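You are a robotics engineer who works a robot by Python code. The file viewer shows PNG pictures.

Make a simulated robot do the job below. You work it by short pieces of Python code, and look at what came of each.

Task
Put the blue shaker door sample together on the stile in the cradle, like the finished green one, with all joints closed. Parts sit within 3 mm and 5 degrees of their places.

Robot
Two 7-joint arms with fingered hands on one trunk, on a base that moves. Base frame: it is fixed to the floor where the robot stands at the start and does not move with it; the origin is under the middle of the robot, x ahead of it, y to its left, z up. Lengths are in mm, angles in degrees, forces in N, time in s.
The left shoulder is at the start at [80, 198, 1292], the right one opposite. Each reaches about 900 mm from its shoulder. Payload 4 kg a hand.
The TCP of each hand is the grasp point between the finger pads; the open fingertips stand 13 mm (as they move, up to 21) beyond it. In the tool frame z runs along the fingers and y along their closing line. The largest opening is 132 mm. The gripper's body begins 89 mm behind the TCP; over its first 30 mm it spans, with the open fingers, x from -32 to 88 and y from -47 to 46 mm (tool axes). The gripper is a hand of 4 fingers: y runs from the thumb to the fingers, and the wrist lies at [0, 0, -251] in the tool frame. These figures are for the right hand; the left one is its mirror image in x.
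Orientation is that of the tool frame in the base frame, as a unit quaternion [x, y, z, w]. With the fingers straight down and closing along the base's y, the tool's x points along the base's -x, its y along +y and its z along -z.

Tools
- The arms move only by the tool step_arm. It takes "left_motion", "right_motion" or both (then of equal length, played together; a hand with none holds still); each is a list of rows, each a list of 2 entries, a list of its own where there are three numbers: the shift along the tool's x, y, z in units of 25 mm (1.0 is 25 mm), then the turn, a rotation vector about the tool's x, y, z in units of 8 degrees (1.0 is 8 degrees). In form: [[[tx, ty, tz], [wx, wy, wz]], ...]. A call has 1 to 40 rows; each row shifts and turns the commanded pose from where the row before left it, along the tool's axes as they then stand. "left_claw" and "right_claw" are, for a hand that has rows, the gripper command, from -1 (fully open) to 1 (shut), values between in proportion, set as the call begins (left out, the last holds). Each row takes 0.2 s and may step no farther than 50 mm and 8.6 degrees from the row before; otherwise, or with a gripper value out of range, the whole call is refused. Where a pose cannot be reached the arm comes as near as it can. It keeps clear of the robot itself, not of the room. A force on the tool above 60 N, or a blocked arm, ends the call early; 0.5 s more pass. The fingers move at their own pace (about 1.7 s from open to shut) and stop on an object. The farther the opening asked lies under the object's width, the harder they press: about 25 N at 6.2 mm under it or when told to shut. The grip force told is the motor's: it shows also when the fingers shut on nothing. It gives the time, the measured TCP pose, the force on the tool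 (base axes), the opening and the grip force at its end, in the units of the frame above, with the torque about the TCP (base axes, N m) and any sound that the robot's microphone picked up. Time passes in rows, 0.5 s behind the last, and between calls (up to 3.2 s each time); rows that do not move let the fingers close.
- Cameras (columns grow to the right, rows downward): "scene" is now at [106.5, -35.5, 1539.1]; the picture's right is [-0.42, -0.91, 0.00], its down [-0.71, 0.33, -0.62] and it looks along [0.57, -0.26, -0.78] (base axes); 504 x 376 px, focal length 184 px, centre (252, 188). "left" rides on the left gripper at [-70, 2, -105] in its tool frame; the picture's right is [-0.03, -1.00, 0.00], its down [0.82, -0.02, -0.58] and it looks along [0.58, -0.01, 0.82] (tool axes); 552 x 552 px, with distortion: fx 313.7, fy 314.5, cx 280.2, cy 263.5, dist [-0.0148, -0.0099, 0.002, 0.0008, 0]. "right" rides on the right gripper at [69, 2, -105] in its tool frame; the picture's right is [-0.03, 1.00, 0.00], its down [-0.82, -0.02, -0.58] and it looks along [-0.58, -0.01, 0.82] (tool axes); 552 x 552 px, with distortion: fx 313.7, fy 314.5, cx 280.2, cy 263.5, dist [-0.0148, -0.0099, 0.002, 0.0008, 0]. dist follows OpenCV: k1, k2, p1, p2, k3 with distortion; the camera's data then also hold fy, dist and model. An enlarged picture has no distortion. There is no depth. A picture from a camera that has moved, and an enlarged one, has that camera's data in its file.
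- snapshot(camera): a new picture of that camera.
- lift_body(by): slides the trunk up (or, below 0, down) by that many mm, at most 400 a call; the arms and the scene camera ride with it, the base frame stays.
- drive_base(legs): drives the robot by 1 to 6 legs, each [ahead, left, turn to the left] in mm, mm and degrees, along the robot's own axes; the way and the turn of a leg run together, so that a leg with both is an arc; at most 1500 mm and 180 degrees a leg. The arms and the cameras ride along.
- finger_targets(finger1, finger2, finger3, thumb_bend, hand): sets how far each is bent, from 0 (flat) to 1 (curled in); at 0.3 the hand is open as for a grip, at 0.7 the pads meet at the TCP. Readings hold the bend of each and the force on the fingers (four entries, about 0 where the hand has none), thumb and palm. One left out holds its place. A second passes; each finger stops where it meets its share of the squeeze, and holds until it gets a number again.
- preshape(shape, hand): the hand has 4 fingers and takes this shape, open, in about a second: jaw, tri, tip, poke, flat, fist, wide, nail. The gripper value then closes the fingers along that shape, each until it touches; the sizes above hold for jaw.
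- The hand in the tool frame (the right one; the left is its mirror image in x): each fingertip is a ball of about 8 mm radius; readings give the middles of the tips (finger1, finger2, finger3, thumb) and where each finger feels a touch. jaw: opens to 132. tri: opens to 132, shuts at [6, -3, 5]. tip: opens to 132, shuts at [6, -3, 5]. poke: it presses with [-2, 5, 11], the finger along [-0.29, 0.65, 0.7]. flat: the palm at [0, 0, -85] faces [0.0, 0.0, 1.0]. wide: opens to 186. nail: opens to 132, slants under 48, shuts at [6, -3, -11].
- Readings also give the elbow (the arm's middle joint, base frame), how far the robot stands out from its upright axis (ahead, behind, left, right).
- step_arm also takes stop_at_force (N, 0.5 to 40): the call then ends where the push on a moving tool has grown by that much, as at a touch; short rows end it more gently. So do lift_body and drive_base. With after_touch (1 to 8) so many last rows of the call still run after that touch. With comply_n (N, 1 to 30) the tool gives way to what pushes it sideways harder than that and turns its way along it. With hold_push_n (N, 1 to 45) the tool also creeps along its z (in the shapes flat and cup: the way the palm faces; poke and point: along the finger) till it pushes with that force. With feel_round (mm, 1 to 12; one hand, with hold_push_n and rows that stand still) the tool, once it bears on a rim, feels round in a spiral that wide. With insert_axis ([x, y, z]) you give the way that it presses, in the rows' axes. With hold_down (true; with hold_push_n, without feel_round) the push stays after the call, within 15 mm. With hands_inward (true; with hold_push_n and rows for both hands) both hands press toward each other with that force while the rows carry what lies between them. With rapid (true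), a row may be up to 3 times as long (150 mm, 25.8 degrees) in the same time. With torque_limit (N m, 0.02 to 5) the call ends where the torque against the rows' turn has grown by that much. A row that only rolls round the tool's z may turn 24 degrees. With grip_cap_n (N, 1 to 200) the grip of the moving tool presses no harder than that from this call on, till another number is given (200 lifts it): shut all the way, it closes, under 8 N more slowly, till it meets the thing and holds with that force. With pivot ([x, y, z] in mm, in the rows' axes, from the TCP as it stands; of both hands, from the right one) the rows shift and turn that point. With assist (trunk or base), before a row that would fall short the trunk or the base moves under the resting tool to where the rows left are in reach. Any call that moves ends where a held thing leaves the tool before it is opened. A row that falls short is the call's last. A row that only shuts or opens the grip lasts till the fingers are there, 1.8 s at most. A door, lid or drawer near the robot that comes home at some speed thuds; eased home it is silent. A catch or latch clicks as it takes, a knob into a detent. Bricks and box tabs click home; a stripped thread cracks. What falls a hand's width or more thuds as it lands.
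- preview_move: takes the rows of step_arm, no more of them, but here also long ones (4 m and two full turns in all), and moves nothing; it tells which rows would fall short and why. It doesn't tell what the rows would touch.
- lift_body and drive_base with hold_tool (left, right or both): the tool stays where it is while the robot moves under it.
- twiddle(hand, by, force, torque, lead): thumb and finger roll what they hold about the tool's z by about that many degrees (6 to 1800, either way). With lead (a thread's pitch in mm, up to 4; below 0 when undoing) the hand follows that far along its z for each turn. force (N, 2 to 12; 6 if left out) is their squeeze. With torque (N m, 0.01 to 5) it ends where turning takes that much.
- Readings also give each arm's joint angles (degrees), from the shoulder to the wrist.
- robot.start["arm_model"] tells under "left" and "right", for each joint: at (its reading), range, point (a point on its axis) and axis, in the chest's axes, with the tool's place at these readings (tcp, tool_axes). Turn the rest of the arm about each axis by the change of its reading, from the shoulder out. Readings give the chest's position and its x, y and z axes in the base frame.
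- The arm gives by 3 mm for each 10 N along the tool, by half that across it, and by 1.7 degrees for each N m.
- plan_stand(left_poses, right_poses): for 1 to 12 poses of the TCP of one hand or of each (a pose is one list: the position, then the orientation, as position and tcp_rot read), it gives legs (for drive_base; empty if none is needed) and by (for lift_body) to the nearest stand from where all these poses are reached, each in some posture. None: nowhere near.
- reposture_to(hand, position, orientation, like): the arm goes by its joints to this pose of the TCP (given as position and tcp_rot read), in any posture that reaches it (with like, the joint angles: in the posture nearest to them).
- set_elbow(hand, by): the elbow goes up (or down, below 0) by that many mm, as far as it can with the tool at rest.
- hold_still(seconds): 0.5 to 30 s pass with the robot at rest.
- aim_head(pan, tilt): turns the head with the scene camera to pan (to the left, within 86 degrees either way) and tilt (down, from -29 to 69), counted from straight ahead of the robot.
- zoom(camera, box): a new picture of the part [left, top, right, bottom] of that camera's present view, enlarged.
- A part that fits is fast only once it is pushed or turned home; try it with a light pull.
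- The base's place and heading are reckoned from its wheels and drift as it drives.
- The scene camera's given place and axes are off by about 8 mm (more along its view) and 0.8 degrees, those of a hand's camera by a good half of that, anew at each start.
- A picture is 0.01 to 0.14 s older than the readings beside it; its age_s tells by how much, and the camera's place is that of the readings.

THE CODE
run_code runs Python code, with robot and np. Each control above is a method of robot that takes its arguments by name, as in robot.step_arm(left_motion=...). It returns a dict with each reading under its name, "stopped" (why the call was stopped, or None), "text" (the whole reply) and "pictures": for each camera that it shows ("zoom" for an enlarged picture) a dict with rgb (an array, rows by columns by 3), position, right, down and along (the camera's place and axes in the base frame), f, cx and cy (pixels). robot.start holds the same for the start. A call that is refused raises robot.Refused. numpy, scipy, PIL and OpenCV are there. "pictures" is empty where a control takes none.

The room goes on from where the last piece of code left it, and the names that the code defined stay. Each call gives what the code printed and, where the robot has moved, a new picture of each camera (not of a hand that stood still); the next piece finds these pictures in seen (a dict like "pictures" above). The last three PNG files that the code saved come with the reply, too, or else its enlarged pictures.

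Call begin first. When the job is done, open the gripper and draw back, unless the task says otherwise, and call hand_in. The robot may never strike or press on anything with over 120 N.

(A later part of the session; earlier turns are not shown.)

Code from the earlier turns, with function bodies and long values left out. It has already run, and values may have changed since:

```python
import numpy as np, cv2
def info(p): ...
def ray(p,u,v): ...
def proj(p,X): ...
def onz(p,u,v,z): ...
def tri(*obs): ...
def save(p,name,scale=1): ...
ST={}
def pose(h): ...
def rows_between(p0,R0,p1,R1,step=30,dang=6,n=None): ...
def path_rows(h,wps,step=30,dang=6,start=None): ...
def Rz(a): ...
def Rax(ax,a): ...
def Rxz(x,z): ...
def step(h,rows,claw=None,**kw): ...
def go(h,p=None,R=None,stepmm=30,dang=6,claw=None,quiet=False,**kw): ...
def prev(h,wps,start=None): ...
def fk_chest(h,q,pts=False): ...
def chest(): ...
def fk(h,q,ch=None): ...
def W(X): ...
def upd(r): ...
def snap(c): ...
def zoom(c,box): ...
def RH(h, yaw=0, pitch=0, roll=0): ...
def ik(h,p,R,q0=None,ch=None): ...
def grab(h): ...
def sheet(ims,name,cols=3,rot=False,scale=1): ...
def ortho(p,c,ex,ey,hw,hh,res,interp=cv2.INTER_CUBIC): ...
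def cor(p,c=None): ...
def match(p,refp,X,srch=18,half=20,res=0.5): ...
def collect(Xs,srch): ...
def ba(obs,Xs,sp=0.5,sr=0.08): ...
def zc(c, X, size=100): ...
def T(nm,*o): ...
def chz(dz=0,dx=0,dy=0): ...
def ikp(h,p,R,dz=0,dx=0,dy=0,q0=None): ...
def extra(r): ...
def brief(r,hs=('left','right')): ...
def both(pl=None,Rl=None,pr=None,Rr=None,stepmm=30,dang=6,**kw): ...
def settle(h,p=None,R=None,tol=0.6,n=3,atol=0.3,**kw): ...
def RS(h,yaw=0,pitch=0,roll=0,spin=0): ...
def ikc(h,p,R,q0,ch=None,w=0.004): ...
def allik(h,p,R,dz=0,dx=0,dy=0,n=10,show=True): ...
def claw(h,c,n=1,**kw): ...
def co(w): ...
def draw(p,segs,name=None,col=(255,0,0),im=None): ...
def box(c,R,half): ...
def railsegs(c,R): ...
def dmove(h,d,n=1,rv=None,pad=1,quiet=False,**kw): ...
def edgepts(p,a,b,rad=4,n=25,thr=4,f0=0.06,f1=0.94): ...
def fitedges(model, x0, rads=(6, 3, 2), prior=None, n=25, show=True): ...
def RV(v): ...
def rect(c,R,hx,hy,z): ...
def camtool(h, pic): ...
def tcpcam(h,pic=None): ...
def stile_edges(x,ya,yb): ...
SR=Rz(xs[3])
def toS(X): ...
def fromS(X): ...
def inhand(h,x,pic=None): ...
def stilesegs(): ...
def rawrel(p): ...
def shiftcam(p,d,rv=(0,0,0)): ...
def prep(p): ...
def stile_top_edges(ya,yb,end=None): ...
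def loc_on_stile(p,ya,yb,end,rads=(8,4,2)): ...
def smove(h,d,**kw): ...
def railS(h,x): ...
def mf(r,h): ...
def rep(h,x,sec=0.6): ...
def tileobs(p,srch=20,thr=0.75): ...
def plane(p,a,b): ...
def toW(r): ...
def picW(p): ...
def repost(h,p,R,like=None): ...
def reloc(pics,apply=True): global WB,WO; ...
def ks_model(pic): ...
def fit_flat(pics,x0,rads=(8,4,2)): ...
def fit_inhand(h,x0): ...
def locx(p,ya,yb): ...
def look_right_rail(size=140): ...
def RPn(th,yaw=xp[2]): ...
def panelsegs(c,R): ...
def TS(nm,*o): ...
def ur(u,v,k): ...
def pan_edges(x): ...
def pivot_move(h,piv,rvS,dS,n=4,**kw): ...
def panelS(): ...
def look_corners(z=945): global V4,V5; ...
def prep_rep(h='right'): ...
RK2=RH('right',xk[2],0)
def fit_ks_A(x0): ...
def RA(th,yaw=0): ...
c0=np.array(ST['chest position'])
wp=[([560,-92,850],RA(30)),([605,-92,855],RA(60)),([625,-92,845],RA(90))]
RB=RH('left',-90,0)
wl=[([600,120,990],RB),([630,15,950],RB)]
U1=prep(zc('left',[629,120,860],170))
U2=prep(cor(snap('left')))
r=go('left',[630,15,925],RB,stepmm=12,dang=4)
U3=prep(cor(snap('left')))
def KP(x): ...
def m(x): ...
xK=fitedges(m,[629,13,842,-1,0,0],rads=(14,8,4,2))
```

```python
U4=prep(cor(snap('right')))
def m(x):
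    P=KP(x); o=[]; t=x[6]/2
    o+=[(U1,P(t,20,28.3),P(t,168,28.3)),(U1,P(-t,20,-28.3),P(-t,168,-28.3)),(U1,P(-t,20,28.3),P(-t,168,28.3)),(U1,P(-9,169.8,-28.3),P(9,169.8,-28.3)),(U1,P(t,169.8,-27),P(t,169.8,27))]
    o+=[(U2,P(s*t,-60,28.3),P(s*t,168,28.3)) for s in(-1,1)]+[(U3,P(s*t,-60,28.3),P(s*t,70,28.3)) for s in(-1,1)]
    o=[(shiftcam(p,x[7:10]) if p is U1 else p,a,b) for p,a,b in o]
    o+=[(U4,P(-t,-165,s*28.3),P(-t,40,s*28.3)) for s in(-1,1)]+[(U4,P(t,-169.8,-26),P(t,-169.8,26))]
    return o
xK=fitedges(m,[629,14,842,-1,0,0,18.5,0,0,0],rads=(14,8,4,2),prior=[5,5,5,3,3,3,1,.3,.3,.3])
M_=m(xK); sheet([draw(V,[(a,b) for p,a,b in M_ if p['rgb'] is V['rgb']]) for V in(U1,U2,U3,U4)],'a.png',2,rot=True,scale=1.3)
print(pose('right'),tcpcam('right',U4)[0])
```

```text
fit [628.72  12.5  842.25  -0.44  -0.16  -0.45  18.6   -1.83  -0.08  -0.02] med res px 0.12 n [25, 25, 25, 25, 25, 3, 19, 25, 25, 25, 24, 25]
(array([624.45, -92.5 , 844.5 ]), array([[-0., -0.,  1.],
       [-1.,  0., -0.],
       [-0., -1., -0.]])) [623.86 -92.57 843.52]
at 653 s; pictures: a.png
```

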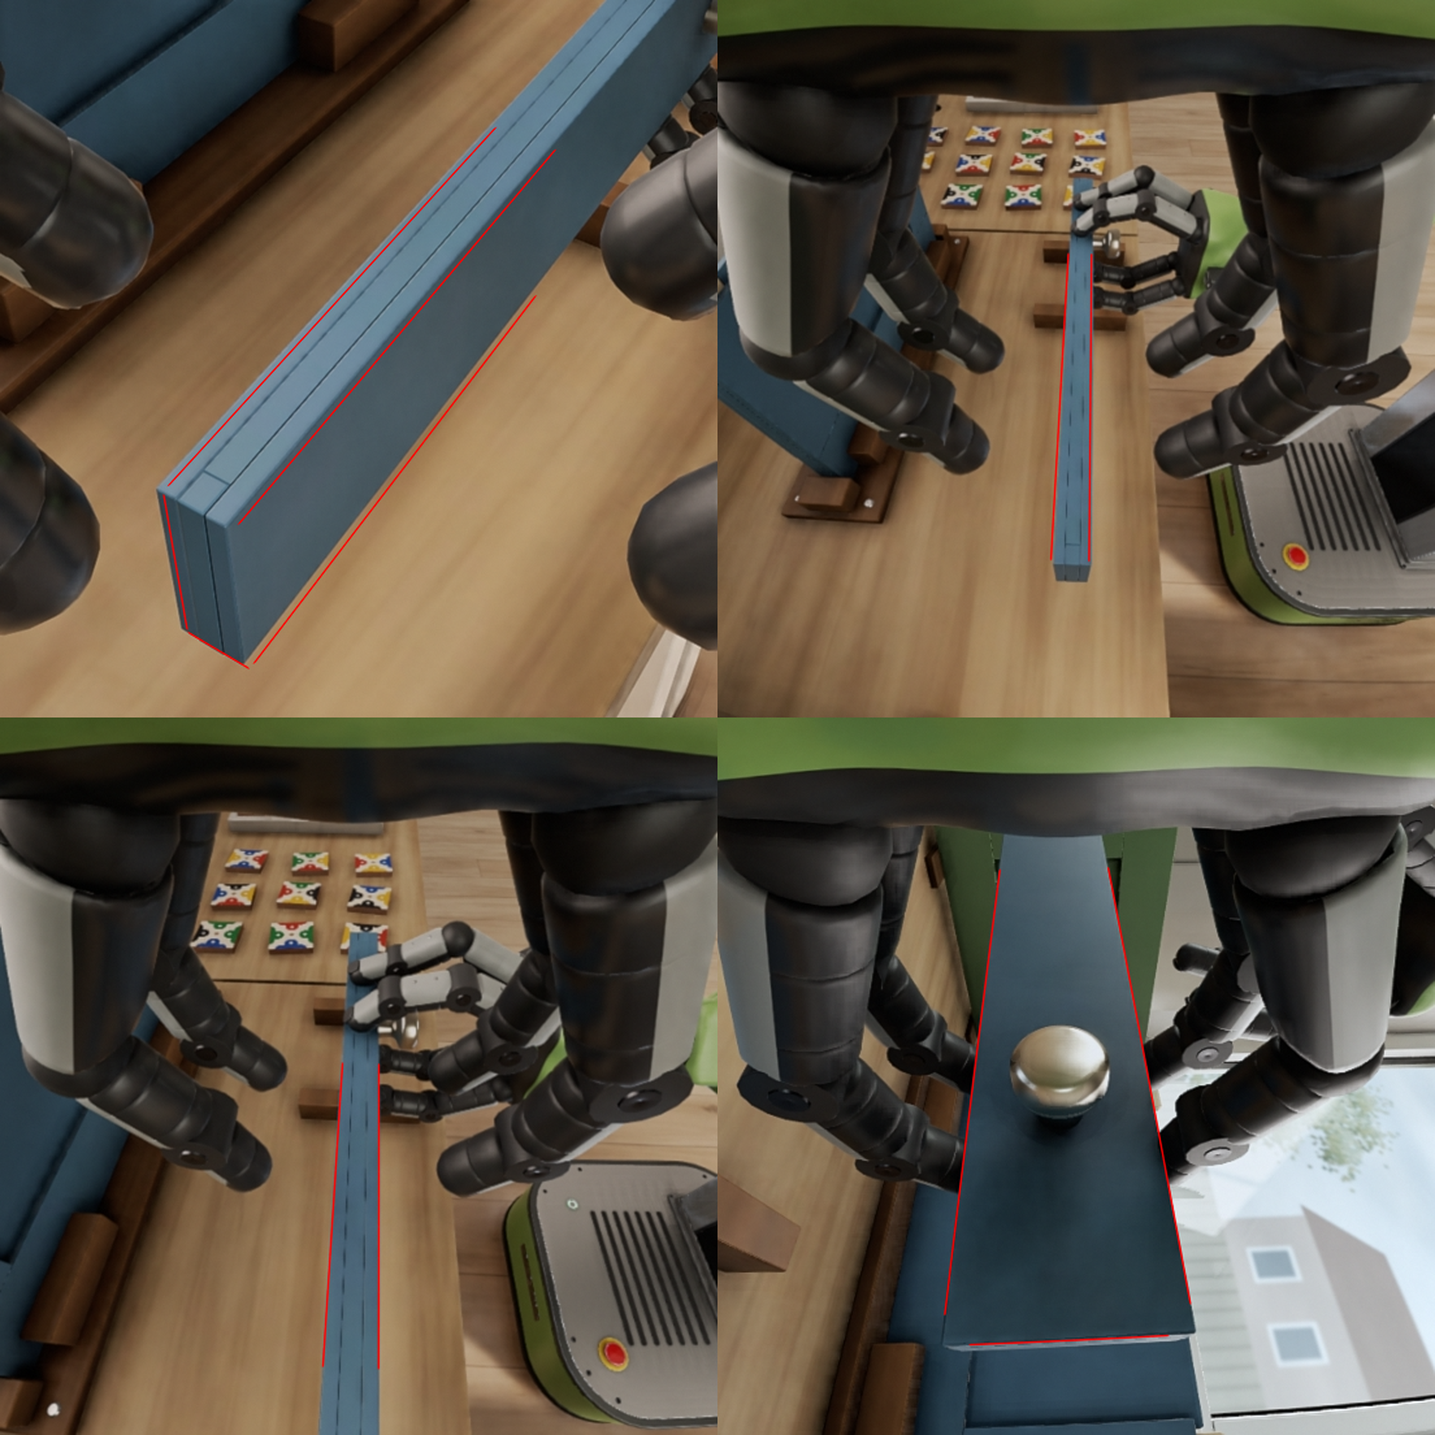

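```python
RB2=RV([xK[3],0,xK[5]])@RB; pB=KP(xK)(0,-7,11.5)
r=go('left',pB+[0,0,45],RB2,stepmm=6); upd(robot.hold_still(seconds=0.5))
U5=prep(cor(snap('left'))); P=KP(xK)
dx=fitedges(lambda x:[(U5,P(s*9.3+x[0],-40,28.3),P(s*9.3+x[0],60,28.3)) for s in(-1,1)],[0],rads=(8,4,2))
e=pB+[dx[0],0,0]-tcpcam('left',U5)[0]; print(e)
r=dmove('left',[e[0],0,-45],n=18,stop_at_force=3)
if not r['stopped']:
    r=claw('left',1.0); r=upd(robot.hold_still(seconds=1)); brief(r); print(mf(r,'left'),mf(r,'right'),r['left_finger forces'],r['left_fingertips'])
```

```text
t=654.6 stopped=None
 left: p=[628.32, 5.76, 899.0] x=[-0.003, -1.0, 0.001] z=[0.004, -0.001, -1.0] F=[0.08, 0.95, -0.8] M=[0.02, -0.04, 0.01] open=49.0 grip=0.1 q=[-13.2, 9.6, 49.5, 44.1, 46.5, -129.1, -120.5] elbow=[326.43, 75.66, 1118.0]
  chest [63.79, -77.93, 1337.6] 
fit [-0.89] med res px 0.31 n [25, 25]
[  0.79   1.31 -45.2 ]
d [  0.79   0.   -45.  ] -> [629.0, 6.34, 853.6] F [0.46, 0.22, 0.8] M [-0.02, 0.03, 0.02] None 
left claw 1.0 open 14.8 grip 25.3 tips [[-17.5, 15.9, 5.4], [17.2, 15.7, 5.0], [17.7, -13.5, 4.5], [-19.5, -13.8, 5.0]] ff [8.5, 7.8, 8.2, 0.1, 8.7, 0.0] None 
t=662.1 stopped=None
 left: p=[629.0, 6.34, 853.5] x=[-0.003, -1.0, -0.001] z=[0.006, 0.001, -1.0] F=[0.46, -0.2, 0.1] M=[0.08, 0.01, -0.04] open=14.8 grip=24.4 q=[-13.1, 11.4, 42.1, 44.1, 40.8, -120.1, -126.0] elbow=[324.24, 74.5, 1101.2]
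 right: p=[624.18, -92.26, 844.7] x=[-0.001, -1.0, -0.001] z=[1.0, -0.001, -0.001] F=[0.0, 0.0, -2.9] M=[-0.28, -0.02, 0.12] open=47.8 grip=25.1 q=[-38.7, -0.7, -1.2, 68.4, -103.1, -51.6, -41.4] elbow=[163.07, -257.43, 999.0]
  chest [63.69, -77.96, 1337.6] 
[ 0.7  -0.23 -0.22] [-0.42  0.11 -2.  ] [22.8, 22.0, 21.4, 0.1, 24.0, 0.0] [[-18.3, 14.8, 5.2], [18.0, 15.5, 5.3], [17.7, -13.5, 4.5], [-19.0, -13.4, 4.0]]
at 662 s; pictures: scene, left
```

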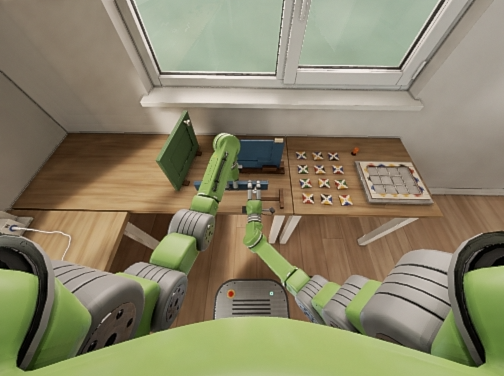

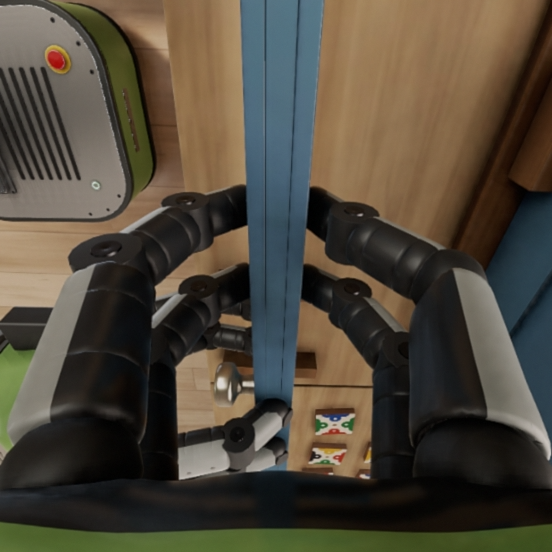

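```python
claw('right',co(84)); r=upd(robot.hold_still(seconds=1)); print(mf(r,'left'),r['left_moment'],mf(r,'right'))
r=dmove('right',[-55,0,0],n=8,stop_at_force=4)
r=upd(robot.hold_still(seconds=1.5)); print(mf(r,'left'),r['left_moment'],r['left_opening'])
wp=[([570,-200,870],RA(80)),([540,-280,900],RA(45)),([520,-300,930],RH('right',45,20))]
prev('right',wp)
```

```text
right claw -0.27 open 81.6 grip 0.1 tips [[17.4, 50.2, 5.4], [-17.8, 50.2, 5.5], [-18.3, -49.7, 4.6], [19.1, -48.8, 4.5]] ff [0.0, 0.1, 0.1, 0.0, 0.0, 0.1] None 
[-0.13  0.03  0.08] [-0.04, 0.02, -0.01] [ 0.13 -0.07  0.2 ]
d [-55   0   0] -> [570.03, -91.04, 845.2] F [0.29, -0.34, 0.3] M [-0.02, 0.0, 0.02] None 
[-0.08 -0.05  0.09] [0.01, 0.0, 0.0] 14.7
every row is in reach
right fingertips at the last pose, as now bent (base frame): [[395.0, -375.0, 918.0], [424.0, -358.0, 930.0], [475.0, -443.0, 930.0], [445.0, -460.0, 917.0]]
at 669 s; pictures: scene, right
```

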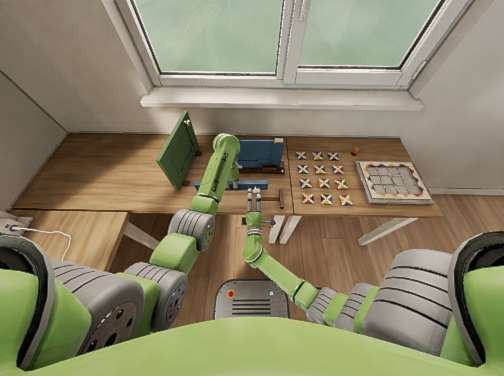

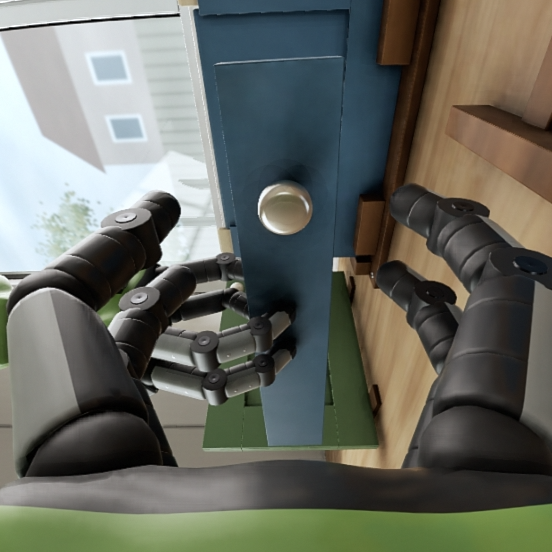

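```python
for w in wp:
    r=go('right',*w,stepmm=15,dang=4)
    if r['stopped']: break
r=dmove('left',[0,0,40],n=6); r=upd(robot.hold_still(seconds=2)); print(r['text'])
```

```text
t=671.3 stopped=None
 right: p=[569.21, -200.91, 868.4] x=[0.004, -1.0, -0.003] z=[0.986, 0.005, -0.168] F=[-0.22, 0.46, 0.5] M=[0.01, 0.01, 0.01] open=81.7 grip=0.1 q=[-22.8, -27.1, 8.7, 95.0, -90.7, -25.9, -71.5] elbow=[49.85, -312.53, 1013.8]
  chest [63.49, -78.83, 1336.8] 
t=673.5 stopped=None
 right: p=[540.76, -279.57, 902.5] x=[-0.001, -1.0, -0.001] z=[0.704, 0.0, -0.711] F=[0.27, -0.24, 0.8] M=[-0.03, -0.01, -0.01] open=81.7 grip=0.0 q=[0.8, -53.2, 57.2, 95.3, 18.2, -63.8, -163.8] elbow=[53.05, -271.07, 1066.2]
  chest [63.95, -78.2, 1333.3] 
t=676.3 stopped=stopped in row 10 (right hand): the arm was blocked (arm near the robot's body); the commanded pose is now the measured one
 right: p=[528.51, -291.33, 916.9] x=[-0.357, -0.899, -0.255] z=[0.448, 0.075, -0.891] F=[0.44, -0.1, 0.0] M=[0.05, -0.04, 0.02] open=81.7 grip=0.1 q=[7.1, -44.7, 67.4, 89.9, 40.3, -104.5, -128.3] elbow=[118.98, -269.5, 1057.2]
  chest [64.22, -78.44, 1316.6] 
d [ 0  0 40] -> [627.4, 6.15, 893.8] F [-0.02, 0.51, -3.4] M [-0.03, 0.01, -0.02] None 
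t: 679.8
left_position: [611.3, -137.9, 893.4]
left_tcp_rot: [-0.616, 0.788, -0.002, 0.001]
left_force: [-0.1, -0.1, -2.0]
left_mean force: [-0.08, 0.02, -2.62]
left_moment: [0.01, -0.02, -0.02]
left_opening: 15.4
left_grasp_force: 25.0
left_shape: jaw
left_bend: [0.66, 0.66, 0.67, 0.65]
left_finger forces: [25.2, 21.3, 20.5, 0.1, 26.0, 0.1]
left_fingertips: [[-18.3, 14.8, 5.2], [18.0, 15.5, 5.3], [17.7, -13.5, 4.5], [-19.0, -13.4, 4.0]]
left_touch: [[-18.4, 9.9, 4.7], [17.7, 9.4, 5.2], [17.9, -8.2, 5.2], [-18.7, -8.3, 3.5]]
left_joint angles: [-13.1, 8.1, 55.3, 39.1, 45.6, -127.7, -121.4]
left_elbow: [336.7, 2.1, 1115.6]
right_position: [444.4, -403.2, 916.8]
right_tcp_rot: [-0.421, 0.876, -0.118, 0.202]
right_force: [0.8, -0.1, 0.0]
right_mean force: [-0.19, -0.08, 0.05]
right_moment: [0.01, -0.03, 0.02]
right_opening: 81.7
right_grasp_force: 0.2
right_shape: jaw
right_bend: [0.45, 0.45, 0.45, 0.47]
right_finger forces: [0.0, 0.0, 0.0, 0.0, 0.0, 0.1]
right_fingertips: [[17.4, 50.2, 5.4], [-17.8, 50.2, 5.5], [-18.3, -49.7, 4.6], [18.8, -49.8, 4.9]]
right_joint angles: [7.1, -44.9, 67.1, 89.1, 39.5, -102.9, -129.2]
right_elbow: [50.9, -286.9, 1061.4]
trunk travel left (down, up): [-735.0, 105.0]
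robot x, y, heading: [40.0, -80.3, -13.8]
stands out: [625.0, 275.0, 279.0, 311.0]
chest position: [44.2, -85.3, 1324.7]
chest axes: [[0.9707, -0.2401, -0.0022], [0.2401, 0.9707, 0.0003], [0.002, -0.0008, 1.0]]
head pan, tilt: [-0.1, 58.0]
stops so far: 4
at 680 s; pictures: scene, right, left
```

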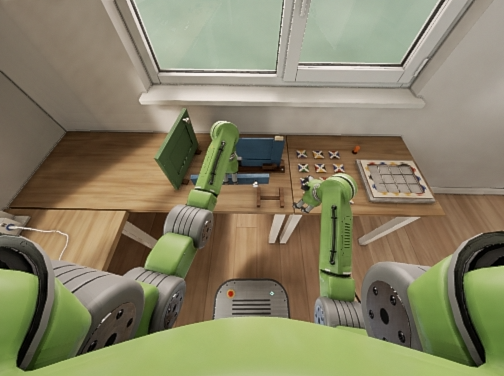

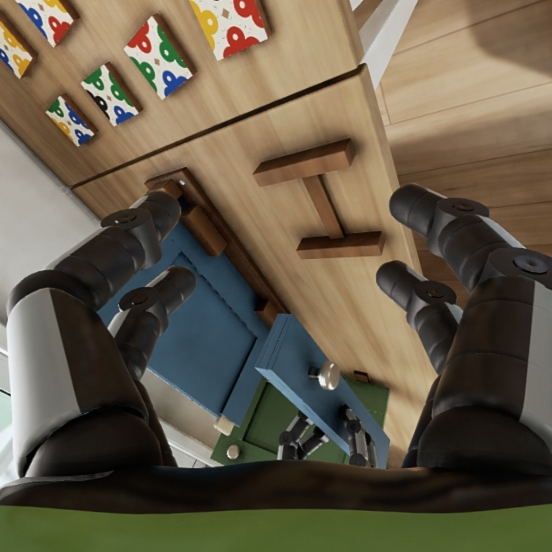

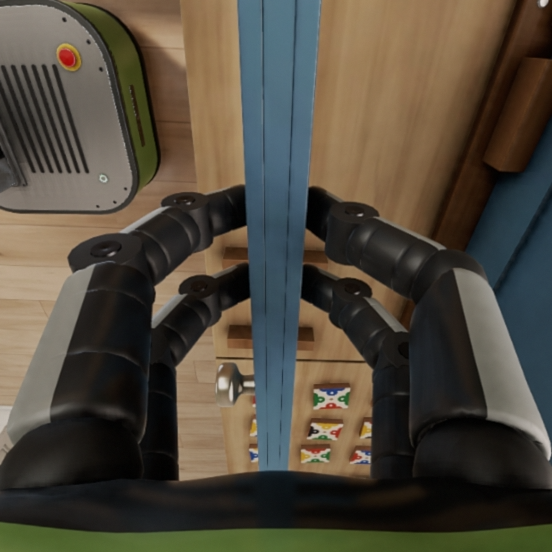

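```python
r=go('right',[580,-400,925],RH('right',45,20),stepmm=15,dang=4)
r=upd(robot.lift_body(by=85)); 
r=go('left',[590,-40,1025],RH('left',-91.2,0),stepmm=12,dang=3)
brief(r)
if not r['stopped'] and ST['left_position'][2]>1010:
    r=upd(robot.drive_base(legs=[[200,0,0]])); brief(r)
upd(robot.hold_still(seconds=1)); claw('right',-1)
pb=cor(snap('left')); pa=cor(snap('right'))
for p in(pa,pb):
    try: reloc([p],False)
    except Exception as e: print(e)
```

```text
t=680.8 stopped=stopped in row 1 (right hand): the arm was blocked (arm near the robot's body); the commanded pose is now the measured one
 right: p=[528.51, -291.74, 916.5] x=[-0.36, -0.897, -0.256] z=[0.448, 0.074, -0.891] F=[-0.46, 0.2, -0.4] M=[-0.04, 0.0, 0.02] open=81.7 grip=0.0 q=[7.1, -44.0, 65.6, 89.9, 39.6, -103.1, -129.1] elbow=[118.84, -272.31, 1061.4]
  chest [64.1, -77.54, 1326.6] 
t=684.6 stopped=None
 left: p=[590.25, -40.46, 1024.0] x=[-0.02, -1.0, -0.001] z=[-0.002, 0.001, -1.0] F=[0.29, 0.9, -3.1] M=[-0.02, 0.0, -0.02] open=15.4 grip=25.2 q=[-19.5, 0.6, 70.1, 36.7, 51.9, -137.2, -109.6] elbow=[304.62, 63.4, 1222.8]
  chest [64.71, -77.91, 1408.6] 
t=684.6 stopped=None
 left: p=[590.25, -40.46, 1024.0] x=[-0.02, -1.0, -0.001] z=[-0.002, 0.001, -1.0] F=[0.29, 0.9, -3.1] M=[-0.02, 0.0, -0.02] open=15.4 grip=25.2 q=[-19.5, 0.6, 70.1, 36.7, 51.9, -137.2, -109.6] elbow=[304.62, 63.4, 1222.8]
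 right: p=[529.35, -292.25, 1001.5] x=[-0.36, -0.897, -0.256] z=[0.448, 0.074, -0.891] F=[0.7, -0.34, -0.3] M=[-0.03, 0.0, -0.01] open=81.7 grip=0.1 q=[7.0, -44.7, 66.7, 89.4, 39.6, -103.0, -129.1] elbow=[117.2, -270.65, 1146.6]
  chest [64.71, -77.91, 1408.6] 
t=686.3 stopped=None
 left: p=[799.07, -41.68, 1022.7] x=[-0.02, -1.0, -0.001] z=[-0.004, 0.001, -1.0] F=[0.56, 0.24, -2.9] M=[-0.04, 0.07, 0.0] open=15.4 grip=25.0 q=[-19.6, -0.1, 70.8, 37.0, 52.1, -137.5, -109.3] elbow=[509.12, 60.09, 1222.0]
 right: p=[735.82, -293.95, 998.6] x=[-0.362, -0.897, -0.253] z=[0.444, 0.073, -0.893] F=[-0.12, 0.07, -0.6] M=[0.0, 0.03, 0.0] open=81.7 grip=0.1 q=[7.1, -45.3, 66.8, 90.0, 39.6, -103.1, -129.1] elbow=[321.75, -272.1, 1151.3]
  chest [277.79, -80.56, 1409.7] 
right claw -1 open 131.4 grip 0.1 tips [[17.8, 73.9, 5.3], [-18.2, 74.0, 5.0], [-18.3, -73.5, 4.8], [19.3, -73.8, 5.4]] ff [0.1, 0.0, 0.0, 0.1, 0.0, 0.0] None 
reloc [ 2.55  1.65  0.24 -0.  ] [] rms 2.623465206461699e-09
reloc [ 2.15  2.47 -0.1  -0.05] [5] rms 0.13157681588280398
at 688 s; pictures: scene, right, left
```

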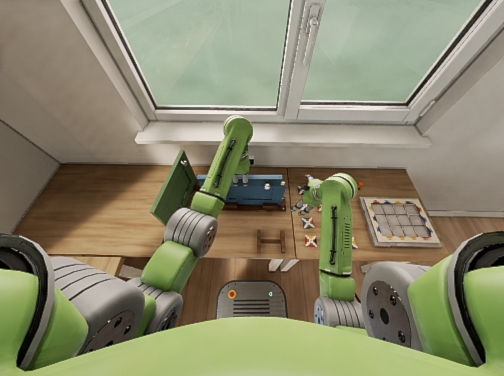

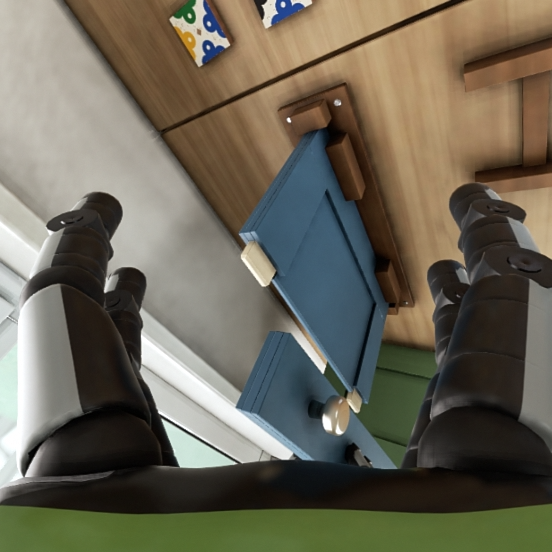

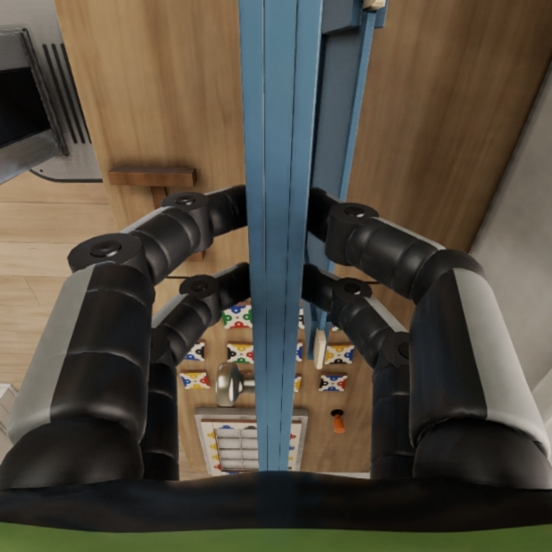

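```python
reloc([pb])
p,R=pose('right')
r=go('right',p+[5,0,5],RH('right',68,10),stepmm=10,dang=3)
if not r['stopped']:
    wp=[([770,-360,1000],RH('right',80,20)),([785,-360,975],RH('right',80,42))]
    r=prev('right',wp)
    if 'every row' in r['text']:
        for w in wp:
            r=go('right',*w,stepmm=12,dang=4)
            if r['stopped']: break
RBV=RH('left',-91.67,0)
if not r['stopped']:
    r=go('left',fromS([0,-7,240]),RBV,stepmm=8,dang=2); r=go('left',fromS([0,-7,218]),RBV,stepmm=6,dang=2)
r=upd(robot.hold_still(seconds=2)); brief(r)
W1=prep(zc('right',[838,-215,950],130)); W2=prep(zc('right',[846,60,950],92)); W0=prep(cor(snap('right')))
sheet([W1,W2],'a.png',2,rot=True,scale=1.4)
```

```text
reloc [ 2.15  2.47 -0.1  -0.05] [5] rms 0.13157681588280398
t=691.0 stopped=None
 right: p=[742.25, -291.6, 1005.6] x=[-0.372, -0.912, -0.176] z=[0.069, 0.162, -0.984] F=[0.39, 0.51, 0.1] M=[-0.01, -0.02, -0.03] open=131.8 grip=0.1 q=[8.4, -27.8, 80.9, 56.0, 60.4, -134.8, -113.3] elbow=[426.25, -285.28, 1185.1]
  chest [273.0, -76.33, 1409.4] 
every row is in reach
right fingertips at the last pose, as now bent (base frame): [[602.0, -511.0, 959.0], [613.0, -486.0, 983.0], [748.0, -546.0, 983.0], [737.0, -571.0, 959.0]]
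t=692.8 stopped=None
 right: p=[769.55, -360.08, 1001.8] x=[-0.16, -0.927, -0.34] z=[0.06, 0.335, -0.94] F=[1.02, 0.04, 0.0] M=[0.0, 0.03, -0.01] open=131.8 grip=0.1 q=[22.5, -10.8, 72.1, 43.6, 73.3, -138.5, -134.3] elbow=[472.37, -324.98, 1196.1]
  chest [272.77, -77.52, 1408.6] 
t=695.0 stopped=None
 right: p=[784.59, -359.3, 972.1] x=[-0.134, -0.731, -0.669] z=[0.118, 0.659, -0.743] F=[-0.08, -0.53, 0.2] M=[0.0, -0.01, -0.01] open=131.8 grip=0.1 q=[31.5, 2.0, 58.2, 31.3, 89.5, -133.4, -146.1] elbow=[492.95, -364.22, 1189.0]
  chest [272.79, -77.62, 1408.6] 
t=697.2 stopped=None
 left: p=[841.46, -81.31, 1019.3] x=[-0.022, -1.0, -0.001] z=[-0.002, 0.001, -1.0] F=[-0.09, 0.8, -2.9] M=[-0.0, 0.01, -0.02] open=15.2 grip=25.1 q=[-22.1, 18.1, 55.7, 29.5, 46.8, -129.7, -112.1] elbow=[559.47, 38.81, 1237.9]
  chest [273.04, -77.77, 1408.6] 
t=698.5 stopped=None
 left: p=[842.74, -81.1, 997.9] x=[-0.032, -0.999, -0.001] z=[-0.004, 0.001, -1.0] F=[0.34, 0.7, -1.5] M=[0.02, 0.0, -0.01] open=15.2 grip=25.1 q=[-22.2, 18.1, 52.4, 30.6, 44.5, -126.2, -114.8] elbow=[556.06, 35.09, 1225.5]
  chest [273.13, -77.74, 1408.6] 
t=700.5 stopped=None
 left: p=[843.28, -81.18, 998.1] x=[-0.032, -0.999, -0.001] z=[-0.004, 0.001, -1.0] F=[-0.13, -0.75, -2.5] M=[-0.0, 0.01, -0.02] open=15.2 grip=25.0 q=[-22.2, 18.2, 52.3, 30.5, 44.5, -126.1, -114.8] elbow=[556.06, 35.09, 1225.5]
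 right: p=[784.56, -359.2, 972.1] x=[-0.134, -0.731, -0.669] z=[0.118, 0.659, -0.743] F=[0.39, -0.32, -0.1] M=[-0.01, 0.01, -0.01] open=131.8 grip=0.0 q=[31.5, 1.8, 58.4, 31.4, 89.5, -133.5, -146.0] elbow=[492.95, -364.22, 1189.0]
  chest [273.04, -77.77, 1408.6]
at 701 s; pictures: scene, right, left, a.png
```

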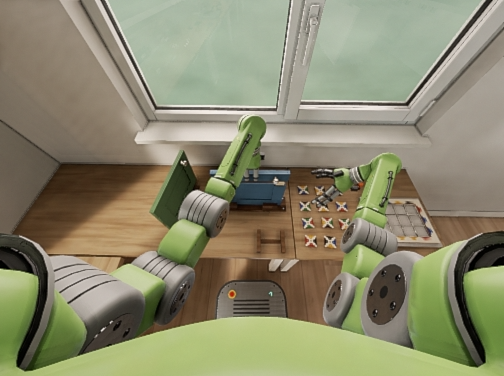

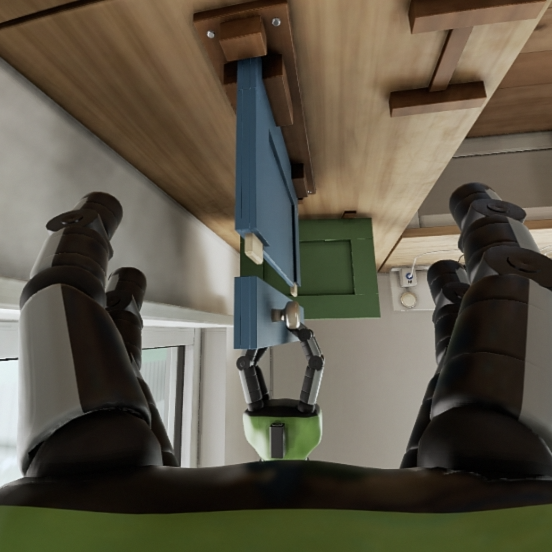

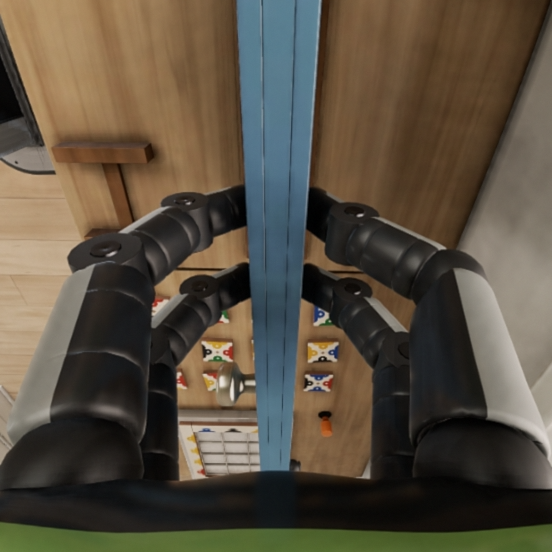

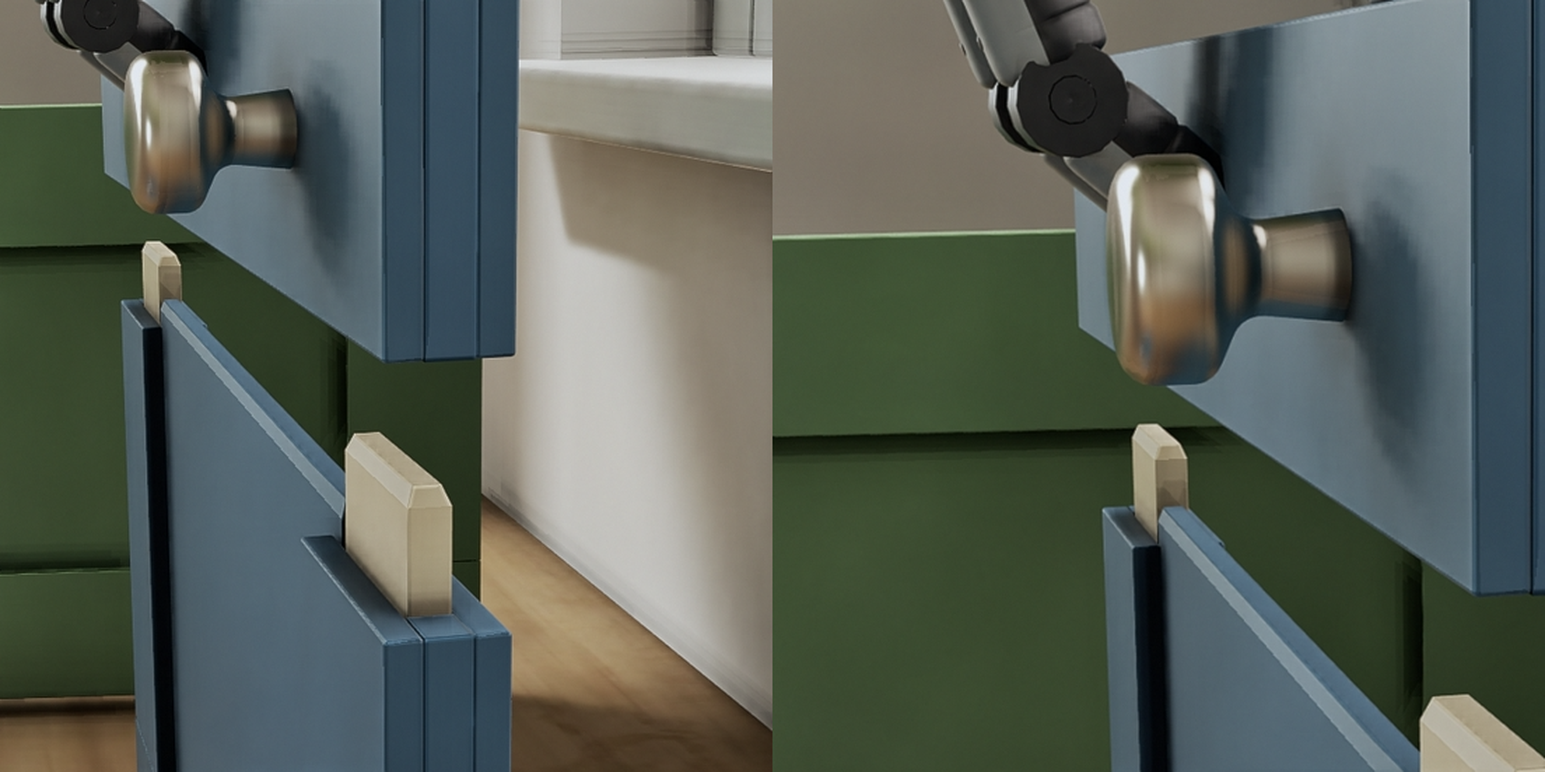

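```python
wp=[([750,-300,985],RH('right',55,30)),([720,-175,985],RH('right',22,27))]
r=prev('right',wp)
if 'every row' in r['text']:
    for w in wp:
        r=go('right',*w,stepmm=12,dang=4)
        if r['stopped']: break
upd(robot.preshape(shape='wide',hand='right')); upd(robot.hold_still(seconds=1))
W3=prep(zc('right',[838,-225,945],120)); W4=prep(zc('right',[846,75,945],92)); W5=prep(cor(snap('right')))
sheet([W3,W4],'a.png',2,rot=True,scale=1.4)
```

```text
every row is in reach
right fingertips at the last pose, as now bent (base frame): [[630.0, -266.0, 973.0], [661.0, -261.0, 990.0], [683.0, -408.0, 990.0], [651.0, -413.0, 973.0]]
t=702.5 stopped=None
 right: p=[749.59, -300.62, 987.1] x=[-0.493, -0.712, -0.5] z=[0.286, 0.41, -0.866] F=[-0.08, -0.95, -0.4] M=[-0.02, -0.0, 0.01] open=131.8 grip=0.1 q=[21.3, -33.7, 76.0, 61.2, 68.5, -117.1, -122.8] elbow=[391.7, -288.76, 1171.2]
  chest [272.26, -77.13, 1408.6] 
t=704.2 stopped=stopped in row 5 (right hand): the arm was blocked (arm near the robot's body); the commanded pose is now the measured one
 right: p=[743.25, -269.12, 985.3] x=[-0.598, -0.636, -0.487] z=[0.332, 0.357, -0.873] F=[0.36, -0.22, 0.8] M=[-0.0, 0.02, -0.04] open=131.8 grip=0.1 q=[14.9, -39.0, 73.2, 74.4, 63.5, -114.7, -109.1] elbow=[365.62, -277.62, 1141.5]
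  chest [273.07, -75.8, 1392.1]
at 706 s; pictures: scene, right, a.png
```

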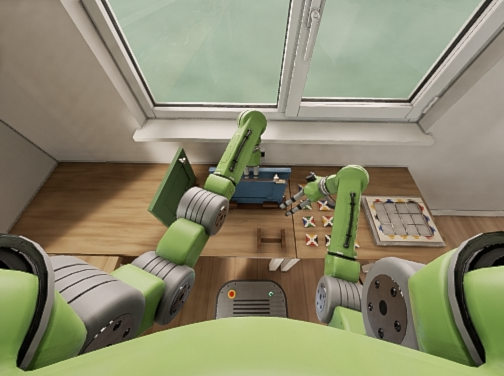

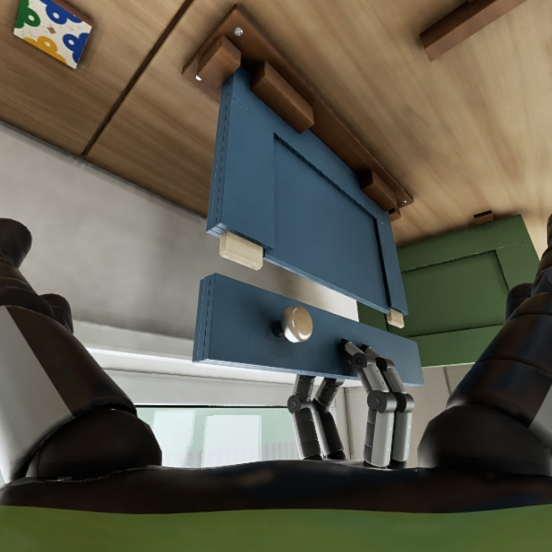

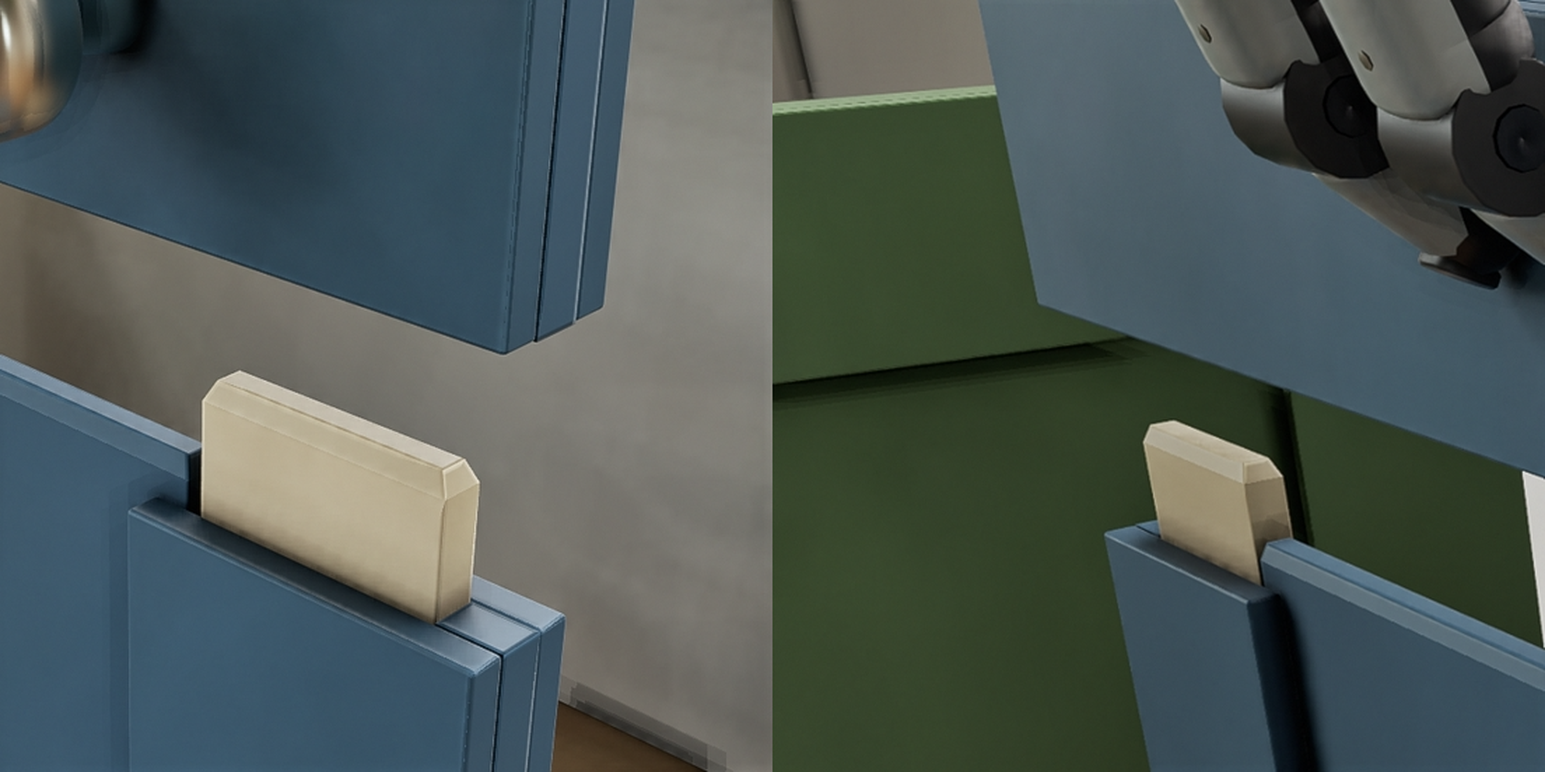

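```python
def us(u,v,k,s=1.4): return (552-(u/s-552*k),552-v/s)
a1=TS('stile R near',(W1,*us(386,361,0)),(W3,*us(505,354,0))); a2=TS('stile R far',(W1,*us(515,355,0)),(W3,*us(603,306,0)))
b1=TS('rail R near',(W1,*us(385,643,0)),(W3,*us(474,675,0))); b2=TS('rail R far',(W1,*us(511,632,0)),(W3,*us(565,615,0)))
c1=TS('stile L near',(W2,*us(1080,327,1)),(W4,*us(1038,303,1))); d1=TS('rail L near',(W2,*us(1103,508,1)),(W4,*us(1104,533,1)))
print('right end diff',a1-b1,a2-b2,'left end diff',c1-d1); print(pose('left')[0])
def KS(x):
    c=fromS(x[:3]); R=SR@RV(x[3:6]); return lambda a,b,d:c+R@np.array([a,b,d])   # origin: middle of the bottom face
t=9.3
def mk(x,A,B):
    P=KS(x); o=[]
    for V in A:
        o+=[(V,P(-t,-165,0),P(-t,-60,0)),(V,P(t,-169.8,2),P(t,-169.8,54)),(V,P(-t,-169.8,0),P(t,-169.8,0))]
    for V in B: o+=[(V,P(-t,169.8,2),P(-t,169.8,54)),(V,P(-t,60,0),P(-t,168,0))]
    return o
def m(x):
    P=KS(x); return mk(x,[W0,W1,W3,W5],[W4,W5])+[(W1,P(-t,-169.8,2),P(-t,-169.8,45)),(W2,P(-t,169.8,2),P(-t,169.8,25)),(W5,P(-t,-165,56.6),P(-t,-50,56.6))]
x0=np.r_[((a1+a2)/2+c1+[t,0,0])/2,0,0,0]
xT=fitedges(m,x0,rads=(8,4,2))
sheet([draw(V,[(a,b) for p,a,b in m(xT) if p is V]) for V in(W1,W3,W4,W5)],'a.png',2,rot=True,scale=1.2)
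```

```text
stile R near [  -8.81 -173.35  180.07] [0.69 0.69]
stile R far [   9.49 -173.06  179.98] [0.6 0.6]
rail R near [  -9.01 -172.85  139.91] [0.58 0.58]
rail R far [   9.55 -172.25  139.8 ] [0.65 0.65]
stile L near [-13.53 161.54 179.98] [0.81 0.81]
rail L near [ -9.9  162.25 139.99] [0.79 0.79]
right end diff [ 0.2  -0.5  40.16] [-0.06 -0.82 40.18] left end diff [-3.63 -0.71 39.98]
[842.78 -79.14 998.1 ]
fit [ -3.9   -5.8  179.9   -0.42   0.53  -0.02] med res px 0.17 n [0, 0, 23, 1, 0, 20, 18, 15, 13, 25, 25, 25, 22, 25, 25, 25, 4, 25, 0]
at 706 s; pictures: a.png
```

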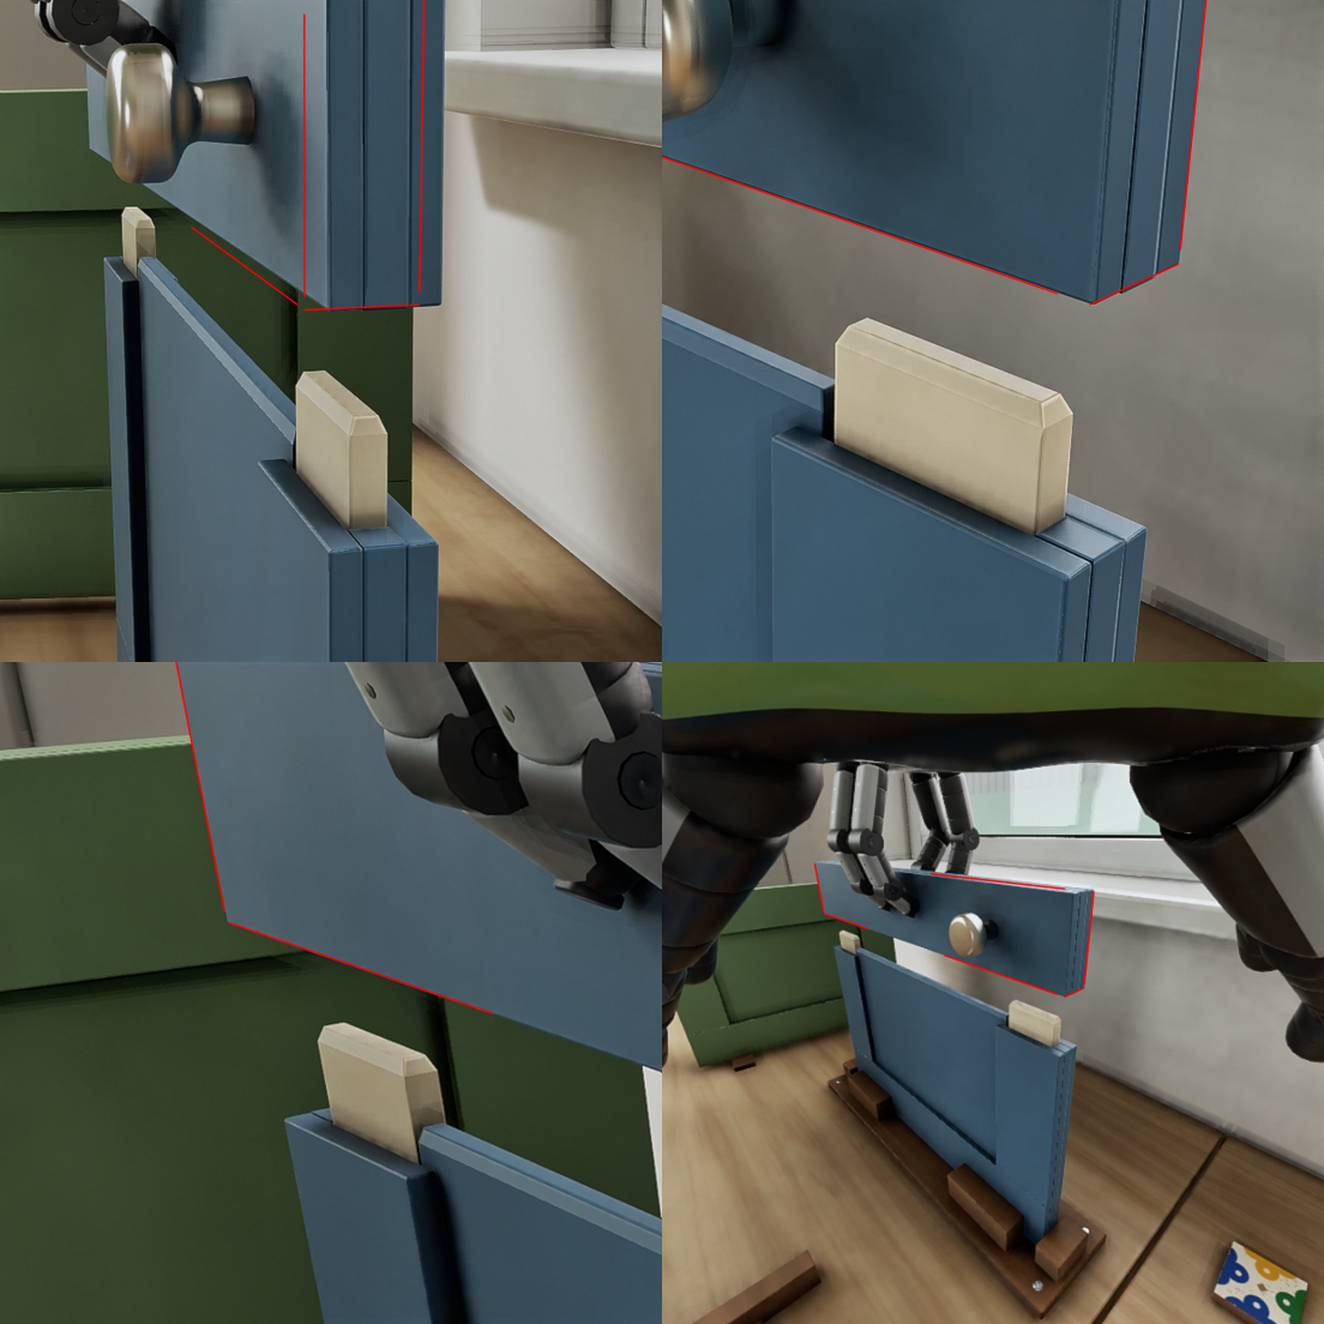

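```python
p,R=pose('right'); r=go('right',p+[0,-15,0],RH('right',50,17),stepmm=8,dang=3)
if not r['stopped']:
    r=pivot_move('left',fromS([0,0,180]),[0,0,-0.62],[1.75,0.65,-14],n=7)
upd(robot.hold_still(seconds=1))
def look_ends(z=935):
    global W3,W4
    W3=prep(zc('right',[838,-228,z],115)); W4=prep(zc('right',[846,75,z],92)); sheet([W3,W4],'a.png',2,rot=True,scale=1.4)
look_ends(); print(toS(pose('left')[0]))
```

```text
t=707.6 stopped=None
 right: p=[742.97, -283.6, 986.7] x=[-0.613, -0.734, -0.293] z=[0.19, 0.223, -0.956] F=[-0.46, -0.22, -0.1] M=[0.0, 0.0, -0.02] open=185.9 grip=0.1 q=[10.5, -33.4, 77.5, 66.1, 59.5, -126.1, -102.3] elbow=[400.45, -284.16, 1157.9]
  chest [272.98, -75.41, 1392.1] 
[844.08, -81.09, 984.1] None
[  1.76  -6.43 204.92]
at 710 s; pictures: scene, right, left, a.png
```

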